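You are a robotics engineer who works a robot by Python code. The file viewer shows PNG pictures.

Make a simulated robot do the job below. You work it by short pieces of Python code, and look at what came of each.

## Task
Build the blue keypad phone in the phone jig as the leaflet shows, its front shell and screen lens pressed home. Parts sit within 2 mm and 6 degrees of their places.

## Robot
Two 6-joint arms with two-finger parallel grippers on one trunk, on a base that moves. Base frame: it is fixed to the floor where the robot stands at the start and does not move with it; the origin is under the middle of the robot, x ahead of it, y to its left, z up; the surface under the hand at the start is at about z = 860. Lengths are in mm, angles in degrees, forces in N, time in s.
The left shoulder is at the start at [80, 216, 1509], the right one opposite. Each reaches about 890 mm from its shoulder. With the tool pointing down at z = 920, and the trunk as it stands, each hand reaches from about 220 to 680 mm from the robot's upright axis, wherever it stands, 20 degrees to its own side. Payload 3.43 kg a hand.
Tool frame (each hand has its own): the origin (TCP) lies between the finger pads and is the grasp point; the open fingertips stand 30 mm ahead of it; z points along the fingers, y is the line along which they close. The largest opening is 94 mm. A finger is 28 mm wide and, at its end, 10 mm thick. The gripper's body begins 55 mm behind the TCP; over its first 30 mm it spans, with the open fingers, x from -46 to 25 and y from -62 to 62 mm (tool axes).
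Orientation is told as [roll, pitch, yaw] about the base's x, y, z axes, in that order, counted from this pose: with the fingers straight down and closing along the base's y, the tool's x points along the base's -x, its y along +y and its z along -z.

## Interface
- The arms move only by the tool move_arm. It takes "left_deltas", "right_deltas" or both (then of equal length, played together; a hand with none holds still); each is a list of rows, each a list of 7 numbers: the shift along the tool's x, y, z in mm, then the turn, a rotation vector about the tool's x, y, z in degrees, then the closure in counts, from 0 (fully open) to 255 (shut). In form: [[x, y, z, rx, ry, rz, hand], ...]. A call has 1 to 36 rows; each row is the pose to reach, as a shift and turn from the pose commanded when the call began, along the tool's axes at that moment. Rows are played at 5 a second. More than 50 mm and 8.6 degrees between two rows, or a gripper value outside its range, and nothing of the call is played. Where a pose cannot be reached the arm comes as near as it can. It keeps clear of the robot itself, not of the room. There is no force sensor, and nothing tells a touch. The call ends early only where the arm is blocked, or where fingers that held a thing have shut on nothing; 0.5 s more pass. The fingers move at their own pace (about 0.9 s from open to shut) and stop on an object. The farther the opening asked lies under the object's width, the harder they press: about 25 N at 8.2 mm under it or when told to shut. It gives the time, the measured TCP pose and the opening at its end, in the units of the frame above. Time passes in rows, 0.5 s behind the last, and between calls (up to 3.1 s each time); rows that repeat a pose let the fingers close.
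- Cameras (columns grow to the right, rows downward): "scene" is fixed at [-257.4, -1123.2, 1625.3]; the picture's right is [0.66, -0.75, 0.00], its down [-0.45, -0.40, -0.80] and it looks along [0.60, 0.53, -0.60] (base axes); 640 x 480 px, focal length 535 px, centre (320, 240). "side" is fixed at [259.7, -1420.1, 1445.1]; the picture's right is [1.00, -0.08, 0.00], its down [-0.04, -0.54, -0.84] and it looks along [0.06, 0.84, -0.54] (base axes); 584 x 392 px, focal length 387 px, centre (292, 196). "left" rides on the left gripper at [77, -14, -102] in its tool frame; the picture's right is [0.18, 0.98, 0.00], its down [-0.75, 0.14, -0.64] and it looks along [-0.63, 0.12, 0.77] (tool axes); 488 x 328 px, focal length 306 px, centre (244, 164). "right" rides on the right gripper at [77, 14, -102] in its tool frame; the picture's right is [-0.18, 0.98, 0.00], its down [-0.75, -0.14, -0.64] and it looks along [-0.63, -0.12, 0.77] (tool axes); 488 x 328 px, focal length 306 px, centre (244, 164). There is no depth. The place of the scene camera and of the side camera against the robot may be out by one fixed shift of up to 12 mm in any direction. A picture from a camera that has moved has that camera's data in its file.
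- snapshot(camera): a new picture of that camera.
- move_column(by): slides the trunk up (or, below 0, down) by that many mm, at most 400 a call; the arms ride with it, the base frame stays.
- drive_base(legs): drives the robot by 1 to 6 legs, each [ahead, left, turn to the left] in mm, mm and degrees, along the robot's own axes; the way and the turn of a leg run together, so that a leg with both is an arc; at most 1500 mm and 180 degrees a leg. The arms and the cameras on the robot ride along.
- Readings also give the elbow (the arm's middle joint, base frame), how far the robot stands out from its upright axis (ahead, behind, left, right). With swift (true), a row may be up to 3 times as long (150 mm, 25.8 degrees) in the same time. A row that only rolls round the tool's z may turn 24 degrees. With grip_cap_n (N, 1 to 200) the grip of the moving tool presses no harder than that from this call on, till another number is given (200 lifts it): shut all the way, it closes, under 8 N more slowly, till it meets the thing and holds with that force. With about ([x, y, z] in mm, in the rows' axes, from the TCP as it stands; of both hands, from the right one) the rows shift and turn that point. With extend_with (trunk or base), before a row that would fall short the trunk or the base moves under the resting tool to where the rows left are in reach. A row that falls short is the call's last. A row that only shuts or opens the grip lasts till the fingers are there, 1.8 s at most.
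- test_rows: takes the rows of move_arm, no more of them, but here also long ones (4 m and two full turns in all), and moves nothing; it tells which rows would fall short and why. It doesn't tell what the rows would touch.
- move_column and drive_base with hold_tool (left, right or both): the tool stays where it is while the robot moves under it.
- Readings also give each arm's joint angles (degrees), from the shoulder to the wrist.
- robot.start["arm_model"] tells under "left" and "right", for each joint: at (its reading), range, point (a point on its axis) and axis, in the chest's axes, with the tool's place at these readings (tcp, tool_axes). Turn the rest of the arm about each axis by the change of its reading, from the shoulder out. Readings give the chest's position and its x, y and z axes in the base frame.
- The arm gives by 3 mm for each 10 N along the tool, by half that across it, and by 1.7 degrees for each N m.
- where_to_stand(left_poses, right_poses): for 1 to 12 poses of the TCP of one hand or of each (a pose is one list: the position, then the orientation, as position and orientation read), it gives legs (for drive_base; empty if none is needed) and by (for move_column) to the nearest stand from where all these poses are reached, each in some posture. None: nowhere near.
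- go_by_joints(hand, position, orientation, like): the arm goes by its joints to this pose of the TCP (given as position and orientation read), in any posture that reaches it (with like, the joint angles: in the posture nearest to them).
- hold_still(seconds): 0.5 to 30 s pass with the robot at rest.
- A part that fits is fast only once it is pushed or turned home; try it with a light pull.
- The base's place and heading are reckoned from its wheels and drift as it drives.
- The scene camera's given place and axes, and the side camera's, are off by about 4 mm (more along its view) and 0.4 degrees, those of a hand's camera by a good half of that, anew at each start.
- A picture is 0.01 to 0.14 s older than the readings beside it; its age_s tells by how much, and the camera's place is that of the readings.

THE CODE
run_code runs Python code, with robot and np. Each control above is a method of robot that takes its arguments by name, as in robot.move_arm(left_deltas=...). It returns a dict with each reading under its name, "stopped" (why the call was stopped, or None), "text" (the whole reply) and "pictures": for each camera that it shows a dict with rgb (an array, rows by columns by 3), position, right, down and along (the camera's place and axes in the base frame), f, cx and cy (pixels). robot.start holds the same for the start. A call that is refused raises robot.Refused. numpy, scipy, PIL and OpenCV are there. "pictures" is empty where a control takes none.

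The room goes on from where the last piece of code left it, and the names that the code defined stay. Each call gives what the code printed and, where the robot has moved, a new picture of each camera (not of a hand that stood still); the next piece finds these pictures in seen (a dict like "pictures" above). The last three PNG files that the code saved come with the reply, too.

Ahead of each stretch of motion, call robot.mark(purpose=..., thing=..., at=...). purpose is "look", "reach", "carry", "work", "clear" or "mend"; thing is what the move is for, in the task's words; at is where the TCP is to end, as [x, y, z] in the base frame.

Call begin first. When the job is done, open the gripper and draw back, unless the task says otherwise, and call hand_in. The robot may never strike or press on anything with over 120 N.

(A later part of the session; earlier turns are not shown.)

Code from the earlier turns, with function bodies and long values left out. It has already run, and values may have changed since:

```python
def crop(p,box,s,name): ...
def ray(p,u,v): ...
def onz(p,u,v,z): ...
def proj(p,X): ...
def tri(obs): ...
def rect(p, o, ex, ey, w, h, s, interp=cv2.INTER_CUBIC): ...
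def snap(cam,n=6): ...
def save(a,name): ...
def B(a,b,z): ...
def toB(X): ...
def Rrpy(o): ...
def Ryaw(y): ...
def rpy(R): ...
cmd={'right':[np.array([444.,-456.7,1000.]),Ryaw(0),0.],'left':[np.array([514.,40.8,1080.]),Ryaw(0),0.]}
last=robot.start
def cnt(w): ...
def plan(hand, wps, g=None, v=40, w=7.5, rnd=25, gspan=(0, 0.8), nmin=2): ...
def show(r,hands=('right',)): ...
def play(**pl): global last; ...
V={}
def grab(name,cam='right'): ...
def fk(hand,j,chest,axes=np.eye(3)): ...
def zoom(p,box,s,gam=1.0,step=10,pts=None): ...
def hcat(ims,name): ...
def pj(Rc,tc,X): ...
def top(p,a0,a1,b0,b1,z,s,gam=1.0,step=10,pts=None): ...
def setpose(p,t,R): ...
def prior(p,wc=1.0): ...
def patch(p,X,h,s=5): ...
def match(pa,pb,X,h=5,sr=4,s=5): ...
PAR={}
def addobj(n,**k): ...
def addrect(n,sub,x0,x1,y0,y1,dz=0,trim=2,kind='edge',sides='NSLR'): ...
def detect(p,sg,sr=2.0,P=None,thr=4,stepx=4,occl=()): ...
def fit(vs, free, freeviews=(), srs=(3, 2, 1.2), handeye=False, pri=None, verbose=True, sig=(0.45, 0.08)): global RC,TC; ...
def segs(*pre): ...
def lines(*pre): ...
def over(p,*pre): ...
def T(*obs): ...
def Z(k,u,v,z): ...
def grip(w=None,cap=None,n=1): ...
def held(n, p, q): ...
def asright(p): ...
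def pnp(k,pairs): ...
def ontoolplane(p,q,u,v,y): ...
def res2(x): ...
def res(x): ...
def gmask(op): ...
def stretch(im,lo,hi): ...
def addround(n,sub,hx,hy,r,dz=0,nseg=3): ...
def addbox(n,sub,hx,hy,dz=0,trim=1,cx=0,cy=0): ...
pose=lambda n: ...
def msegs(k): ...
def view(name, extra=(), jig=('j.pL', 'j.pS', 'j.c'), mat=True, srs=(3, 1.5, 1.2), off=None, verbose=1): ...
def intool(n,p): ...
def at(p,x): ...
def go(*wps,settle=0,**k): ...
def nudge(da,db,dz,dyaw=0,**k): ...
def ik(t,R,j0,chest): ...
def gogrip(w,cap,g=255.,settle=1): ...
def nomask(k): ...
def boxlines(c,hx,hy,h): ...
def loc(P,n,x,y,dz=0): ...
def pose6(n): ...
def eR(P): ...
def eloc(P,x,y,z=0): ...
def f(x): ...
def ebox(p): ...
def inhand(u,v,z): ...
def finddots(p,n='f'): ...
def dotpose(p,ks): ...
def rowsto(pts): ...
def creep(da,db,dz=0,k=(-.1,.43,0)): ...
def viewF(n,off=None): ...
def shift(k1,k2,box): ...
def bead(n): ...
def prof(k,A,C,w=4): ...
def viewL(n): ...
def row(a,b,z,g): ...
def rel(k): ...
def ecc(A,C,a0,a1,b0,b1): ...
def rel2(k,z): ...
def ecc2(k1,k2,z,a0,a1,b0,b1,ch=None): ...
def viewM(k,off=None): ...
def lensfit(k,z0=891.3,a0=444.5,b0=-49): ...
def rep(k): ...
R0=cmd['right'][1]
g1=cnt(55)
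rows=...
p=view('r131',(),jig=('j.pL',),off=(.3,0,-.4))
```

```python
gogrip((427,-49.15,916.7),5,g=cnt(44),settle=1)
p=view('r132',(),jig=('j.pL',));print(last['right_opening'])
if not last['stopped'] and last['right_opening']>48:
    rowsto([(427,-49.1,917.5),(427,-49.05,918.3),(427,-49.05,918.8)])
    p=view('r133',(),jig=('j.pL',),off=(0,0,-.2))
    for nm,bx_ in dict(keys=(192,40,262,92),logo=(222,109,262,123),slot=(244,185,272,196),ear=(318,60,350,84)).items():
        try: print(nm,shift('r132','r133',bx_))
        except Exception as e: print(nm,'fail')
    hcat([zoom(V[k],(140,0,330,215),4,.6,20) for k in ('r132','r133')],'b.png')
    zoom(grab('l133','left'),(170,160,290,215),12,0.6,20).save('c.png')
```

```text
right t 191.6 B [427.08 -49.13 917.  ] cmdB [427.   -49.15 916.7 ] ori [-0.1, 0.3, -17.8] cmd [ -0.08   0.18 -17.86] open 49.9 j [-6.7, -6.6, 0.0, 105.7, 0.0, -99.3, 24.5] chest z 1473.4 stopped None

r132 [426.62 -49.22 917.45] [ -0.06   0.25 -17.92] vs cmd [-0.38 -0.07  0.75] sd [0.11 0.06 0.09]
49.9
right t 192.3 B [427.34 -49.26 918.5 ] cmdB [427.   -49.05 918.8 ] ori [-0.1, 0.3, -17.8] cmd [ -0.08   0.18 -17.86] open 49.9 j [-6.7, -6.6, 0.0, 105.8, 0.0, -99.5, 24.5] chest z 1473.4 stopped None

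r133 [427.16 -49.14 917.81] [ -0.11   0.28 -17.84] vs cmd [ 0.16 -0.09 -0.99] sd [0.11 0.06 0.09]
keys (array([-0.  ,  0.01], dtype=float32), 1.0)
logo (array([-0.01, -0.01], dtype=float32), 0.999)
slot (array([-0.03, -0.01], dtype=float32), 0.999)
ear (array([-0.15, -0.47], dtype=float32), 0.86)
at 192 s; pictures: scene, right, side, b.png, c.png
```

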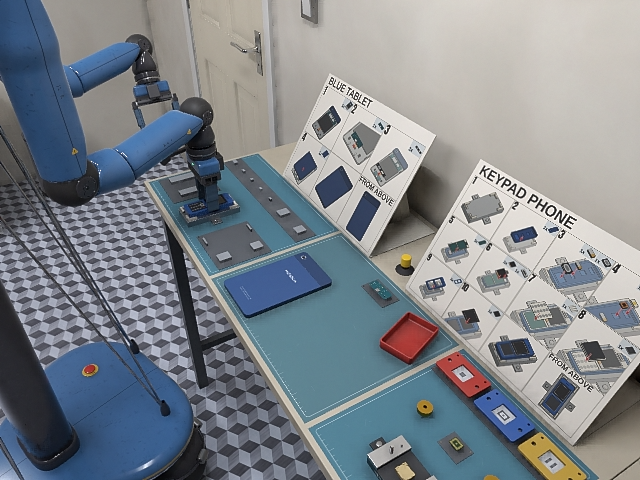

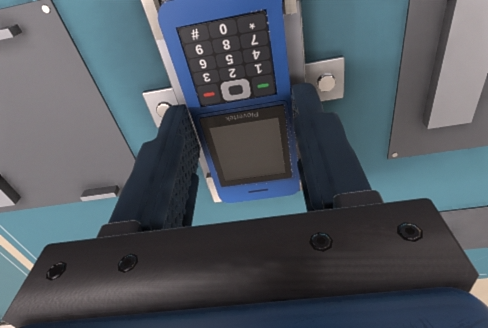

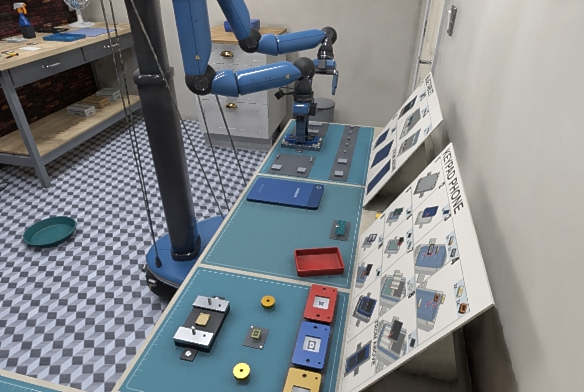

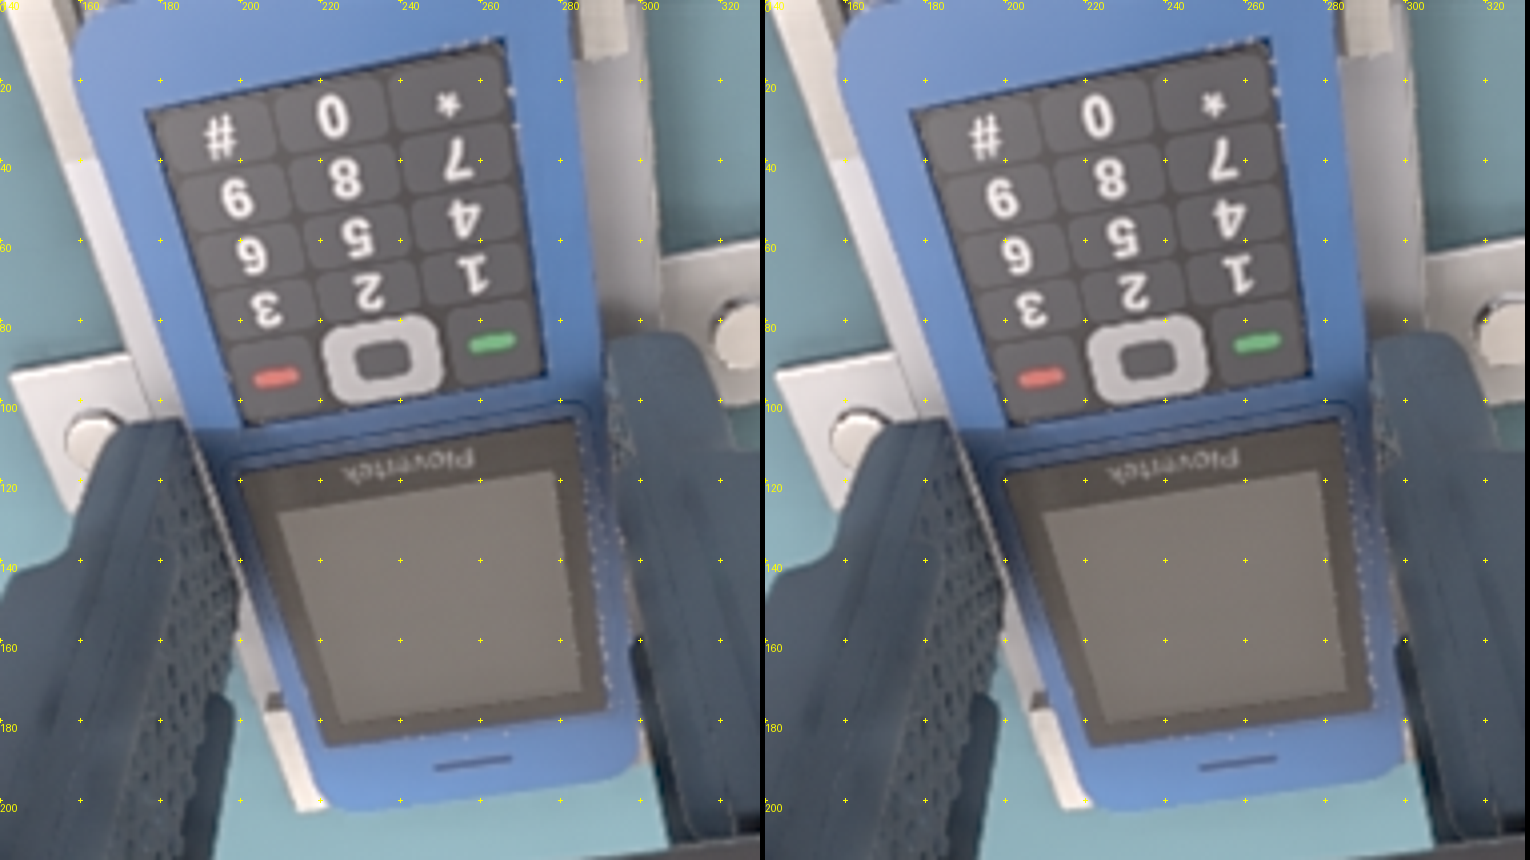

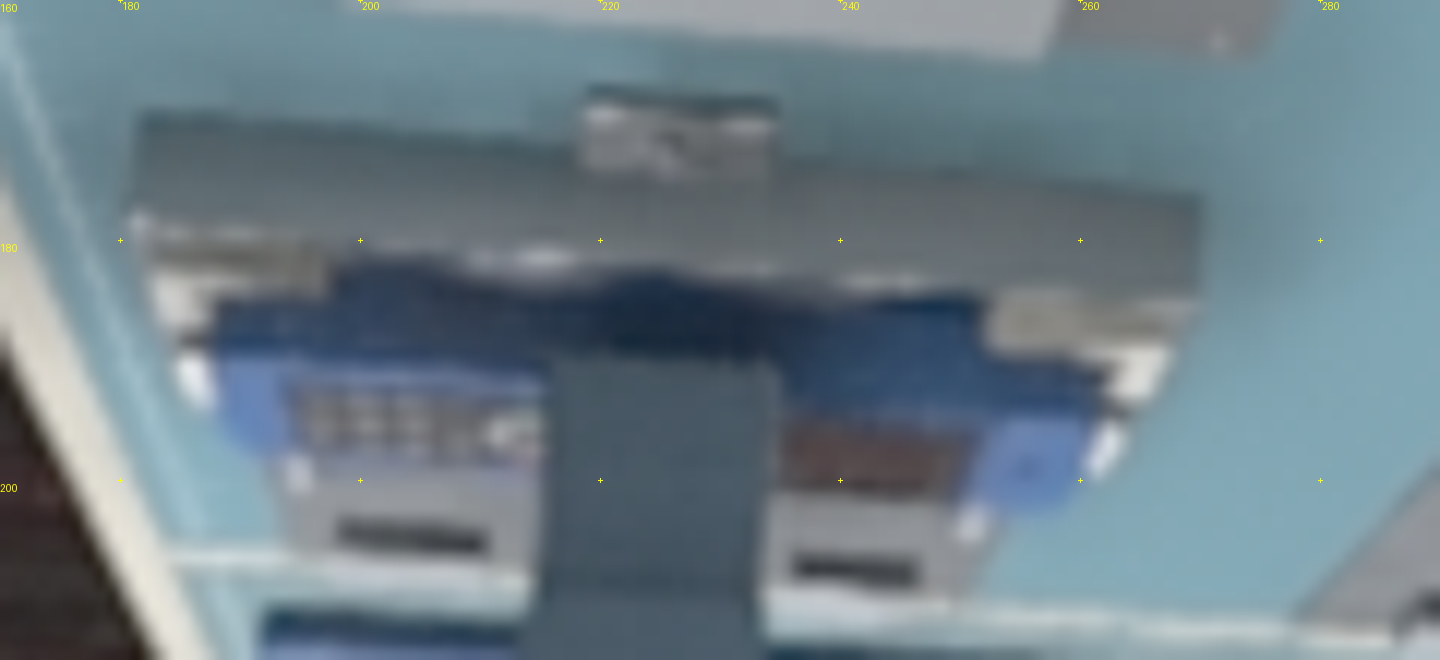

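```python
for nm,bx_ in dict(earR=(140,85,160,112),trayR=(30,0,70,30),postR=(75,182,118,205),trayL=(382,142,420,165),postL=(420,100,480,135),stopS=(283,2,305,20),stopN=(203,178,222,205)).items():
    try: print(nm,shift('r132','r133',bx_))
    except Exception as e: print(nm,'fail')
for k in ('r131','r132','r133'): fit({k:msegs(k)+['j.pL','j.cb1-1','j.cb-1-1']},[],[k],srs=(1.5,1.2),sig=(.8,.03))
for k in ('l117','l111','l102'):
    print(k,'jig',shift(k,'l133',(212,162,242,182)),'phoneS',shift(k,'l133',(188,186,214,198)),'phoneN',shift(k,'l133',(250,191,261,204)))
```

```text
earR (array([ 0.03, -0.48], dtype=float32), 0.977)
trayR (array([ 0.31, -0.38], dtype=float32), 0.907)
postR (array([ 0.27, -0.51], dtype=float32), 0.985)
trayL (array([-0.28, -0.41], dtype=float32), 0.919)
postL (array([-0.35, -0.48], dtype=float32), 0.95)
stopS (array([-0.13, -0.54], dtype=float32), 0.984)
stopN (array([-0.14, -0.4 ], dtype=float32), 0.973)

r131 [426.87 -49.14 917.85] [ -0.11   0.24 -17.9 ] vs cmd [-0.13  0.01  0.45] sd [0.07 0.05 0.07]

r132 [427.29 -49.1  917.31] [ -0.12   0.3  -17.85] vs cmd [0.29 0.05 0.61] sd [0.12 0.05 0.08]

r133 [427.23 -49.07 917.79] [ -0.12   0.31 -17.85] vs cmd [ 0.23 -0.02 -1.01] sd [0.08 0.05 0.07]
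l117 jig (array([-0.29, -0.04], dtype=float32), 0.829) phoneS (array([-0.12,  0.18], dtype=float32), 0.964) phoneN (array([-0.81, -0.13], dtype=float32), 0.911)
l111 jig (array([-0.24, -0.06], dtype=float32), 0.847) phoneS (array([-0.06,  0.13], dtype=float32), 0.973) phoneN (array([-0.61, -0.2 ], dtype=float32), 0.942)
l102 jig (array([-0.89, -0.03], dtype=float32), 0.853) phoneS (array([-3.12, -0.49], dtype=float32), 0.788) phoneN (array([ 1.25, -0.5 ], dtype=float32), 0.963)
at 192 s; pictures: none, as the robot has not moved
```

```python
robot.mark(purpose='clear',thing='blue keypad phone',at=B(395,-60,1000).round().tolist())
c0=cmd['right'][0].copy();R0=cmd['right'][1];g0=cmd['right'][2];g1=cnt(62)
rows=[row(426.8,-49.05,z,g0) for z in (917.4,916.3,916.3)]+[row(426.8,-49.05,916.3,g1)]
rows+=[row(a,b,z,0.) for a,b,z in ((426.8,-49.05,922),(426,-49.3,934),(421,-51,952),(412,-54,972),(403,-57.2,988),(397.5,-59.1,997),(395,-60,1000))]
play(right=(rows,[B(395,-60,1000),R0,0.]))
p=view('r134',off=(0,0,-.5))
addobj('F',a=426.5,b=-49.0,z=889,yaw=.25,ta=0,tb=0)
fit({'r134':['F.oN','F.oR','F.oL','F.kS','F.oS']},['F.a','F.b','F.yaw'],srs=(2,1.2))
G=loc(PAR,'F',18.6,0);addobj('L',a=G[0],b=G[1],z=890.25,yaw=.25);fit({'r134':segs('L.i')},['L.a','L.b','L.yaw'],srs=(1.5,1.2));print(G)
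hcat([top(p,350,500,-95,-5,889,7,.7,20),zoom(p,(185,5,295,135),8,.7,20)],'a.png')
zoom(grab('l134','left'),(170,160,290,215),12,0.6,20).save('b.png')
s=snap('scene',8);zoom(s,(135,140,345,300),6,.9,50).save('c.png')
```

```text
right t 195.2 B [ 395.68  -61.54 1000.8 ] cmdB [ 395.  -60. 1000.] ori [-0.1, 0.2, -17.8] cmd [ -0.08   0.18 -17.86] open 93.8 j [-7.5, -9.7, 0.0, 123.8, 0.0, -114.4, 25.3] chest z 1473.4 stopped None

r134 [395.22 -59.53 999.96] [ -0.11   0.19 -17.84] vs cmd [ 0.22  0.47 -0.04] sd [0.14 0.11 0.1 ]
F.a 426.40(0.06), F.b -48.56(0.09), F.yaw 0.32(0.18)
L.a 444.70(0.09), L.b -48.62(0.09), L.yaw 0.06(0.39)
[444.99836246 -48.45683612 889.        ]
at 195 s; pictures: scene, right, side, a.png, b.png, c.png
```

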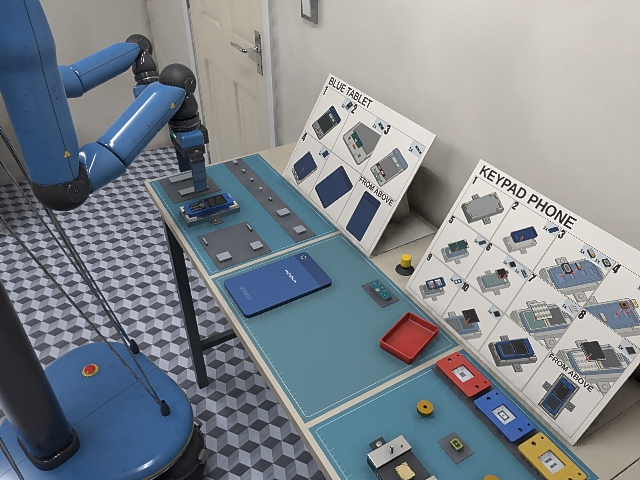

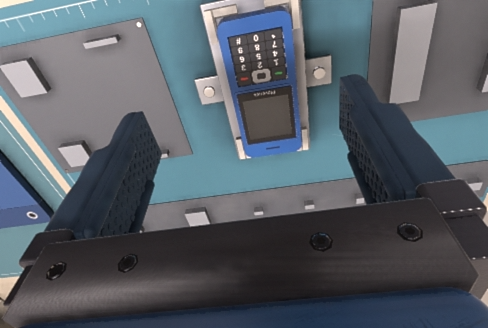

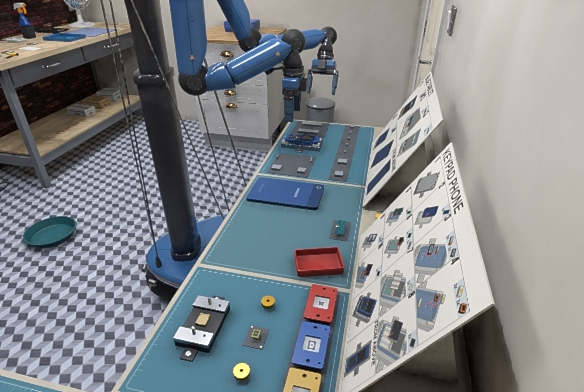

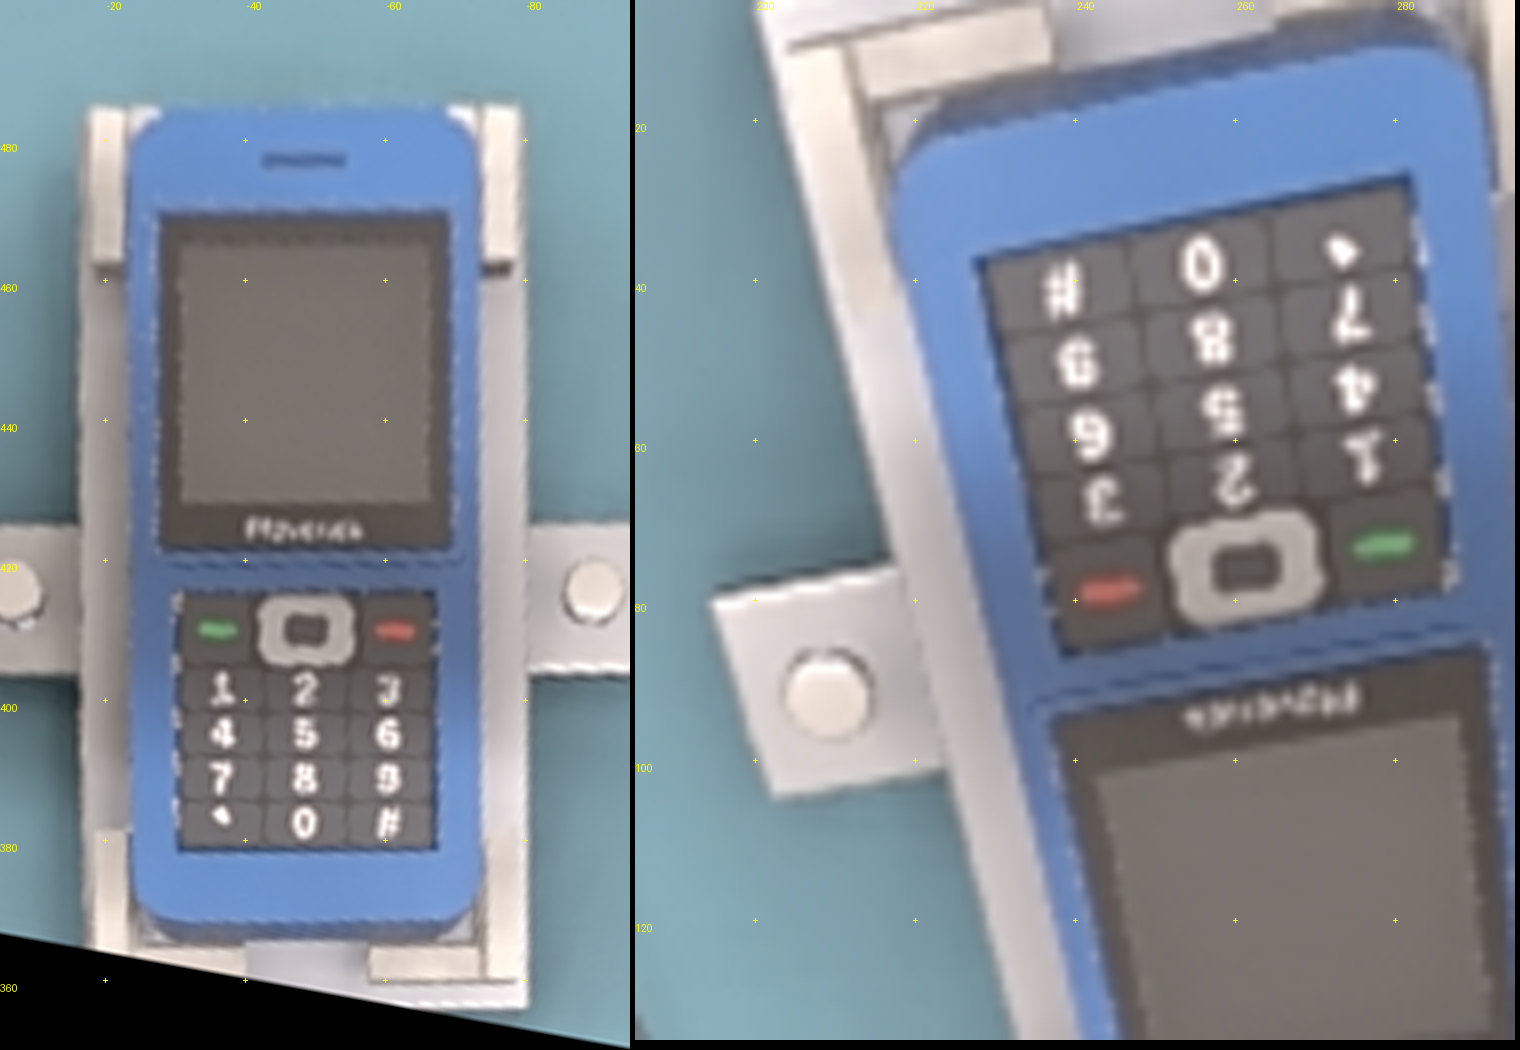

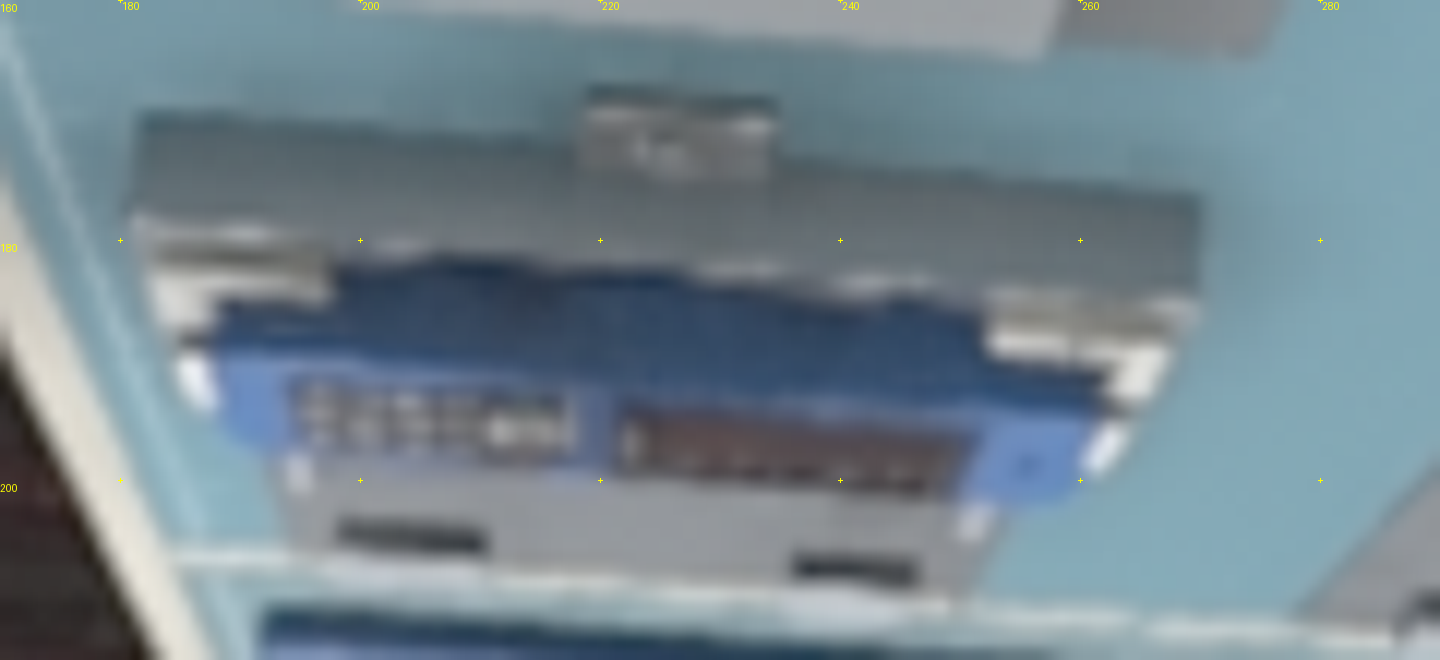

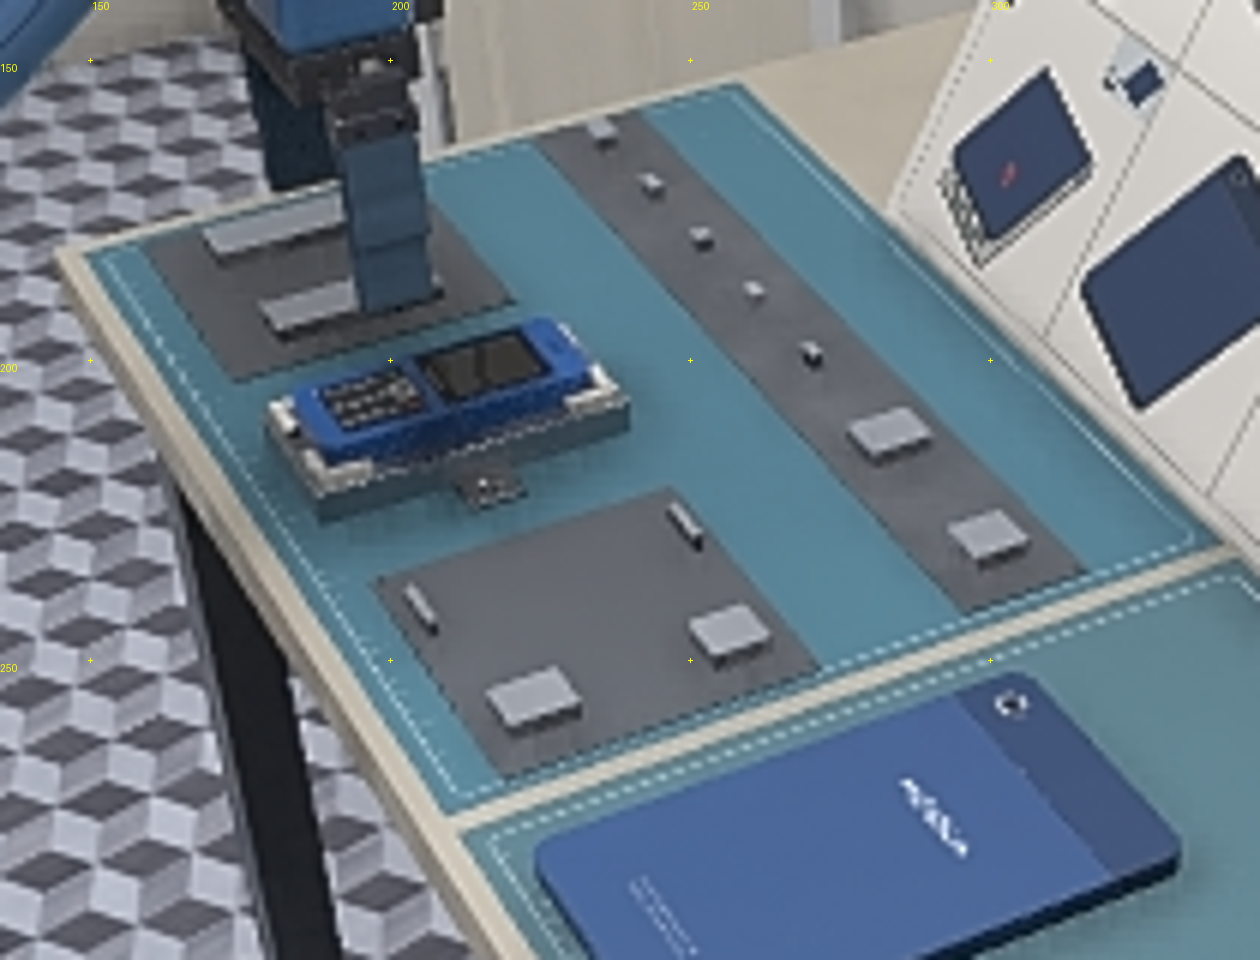

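Request:
hand_in()

```text
Handed in.
```

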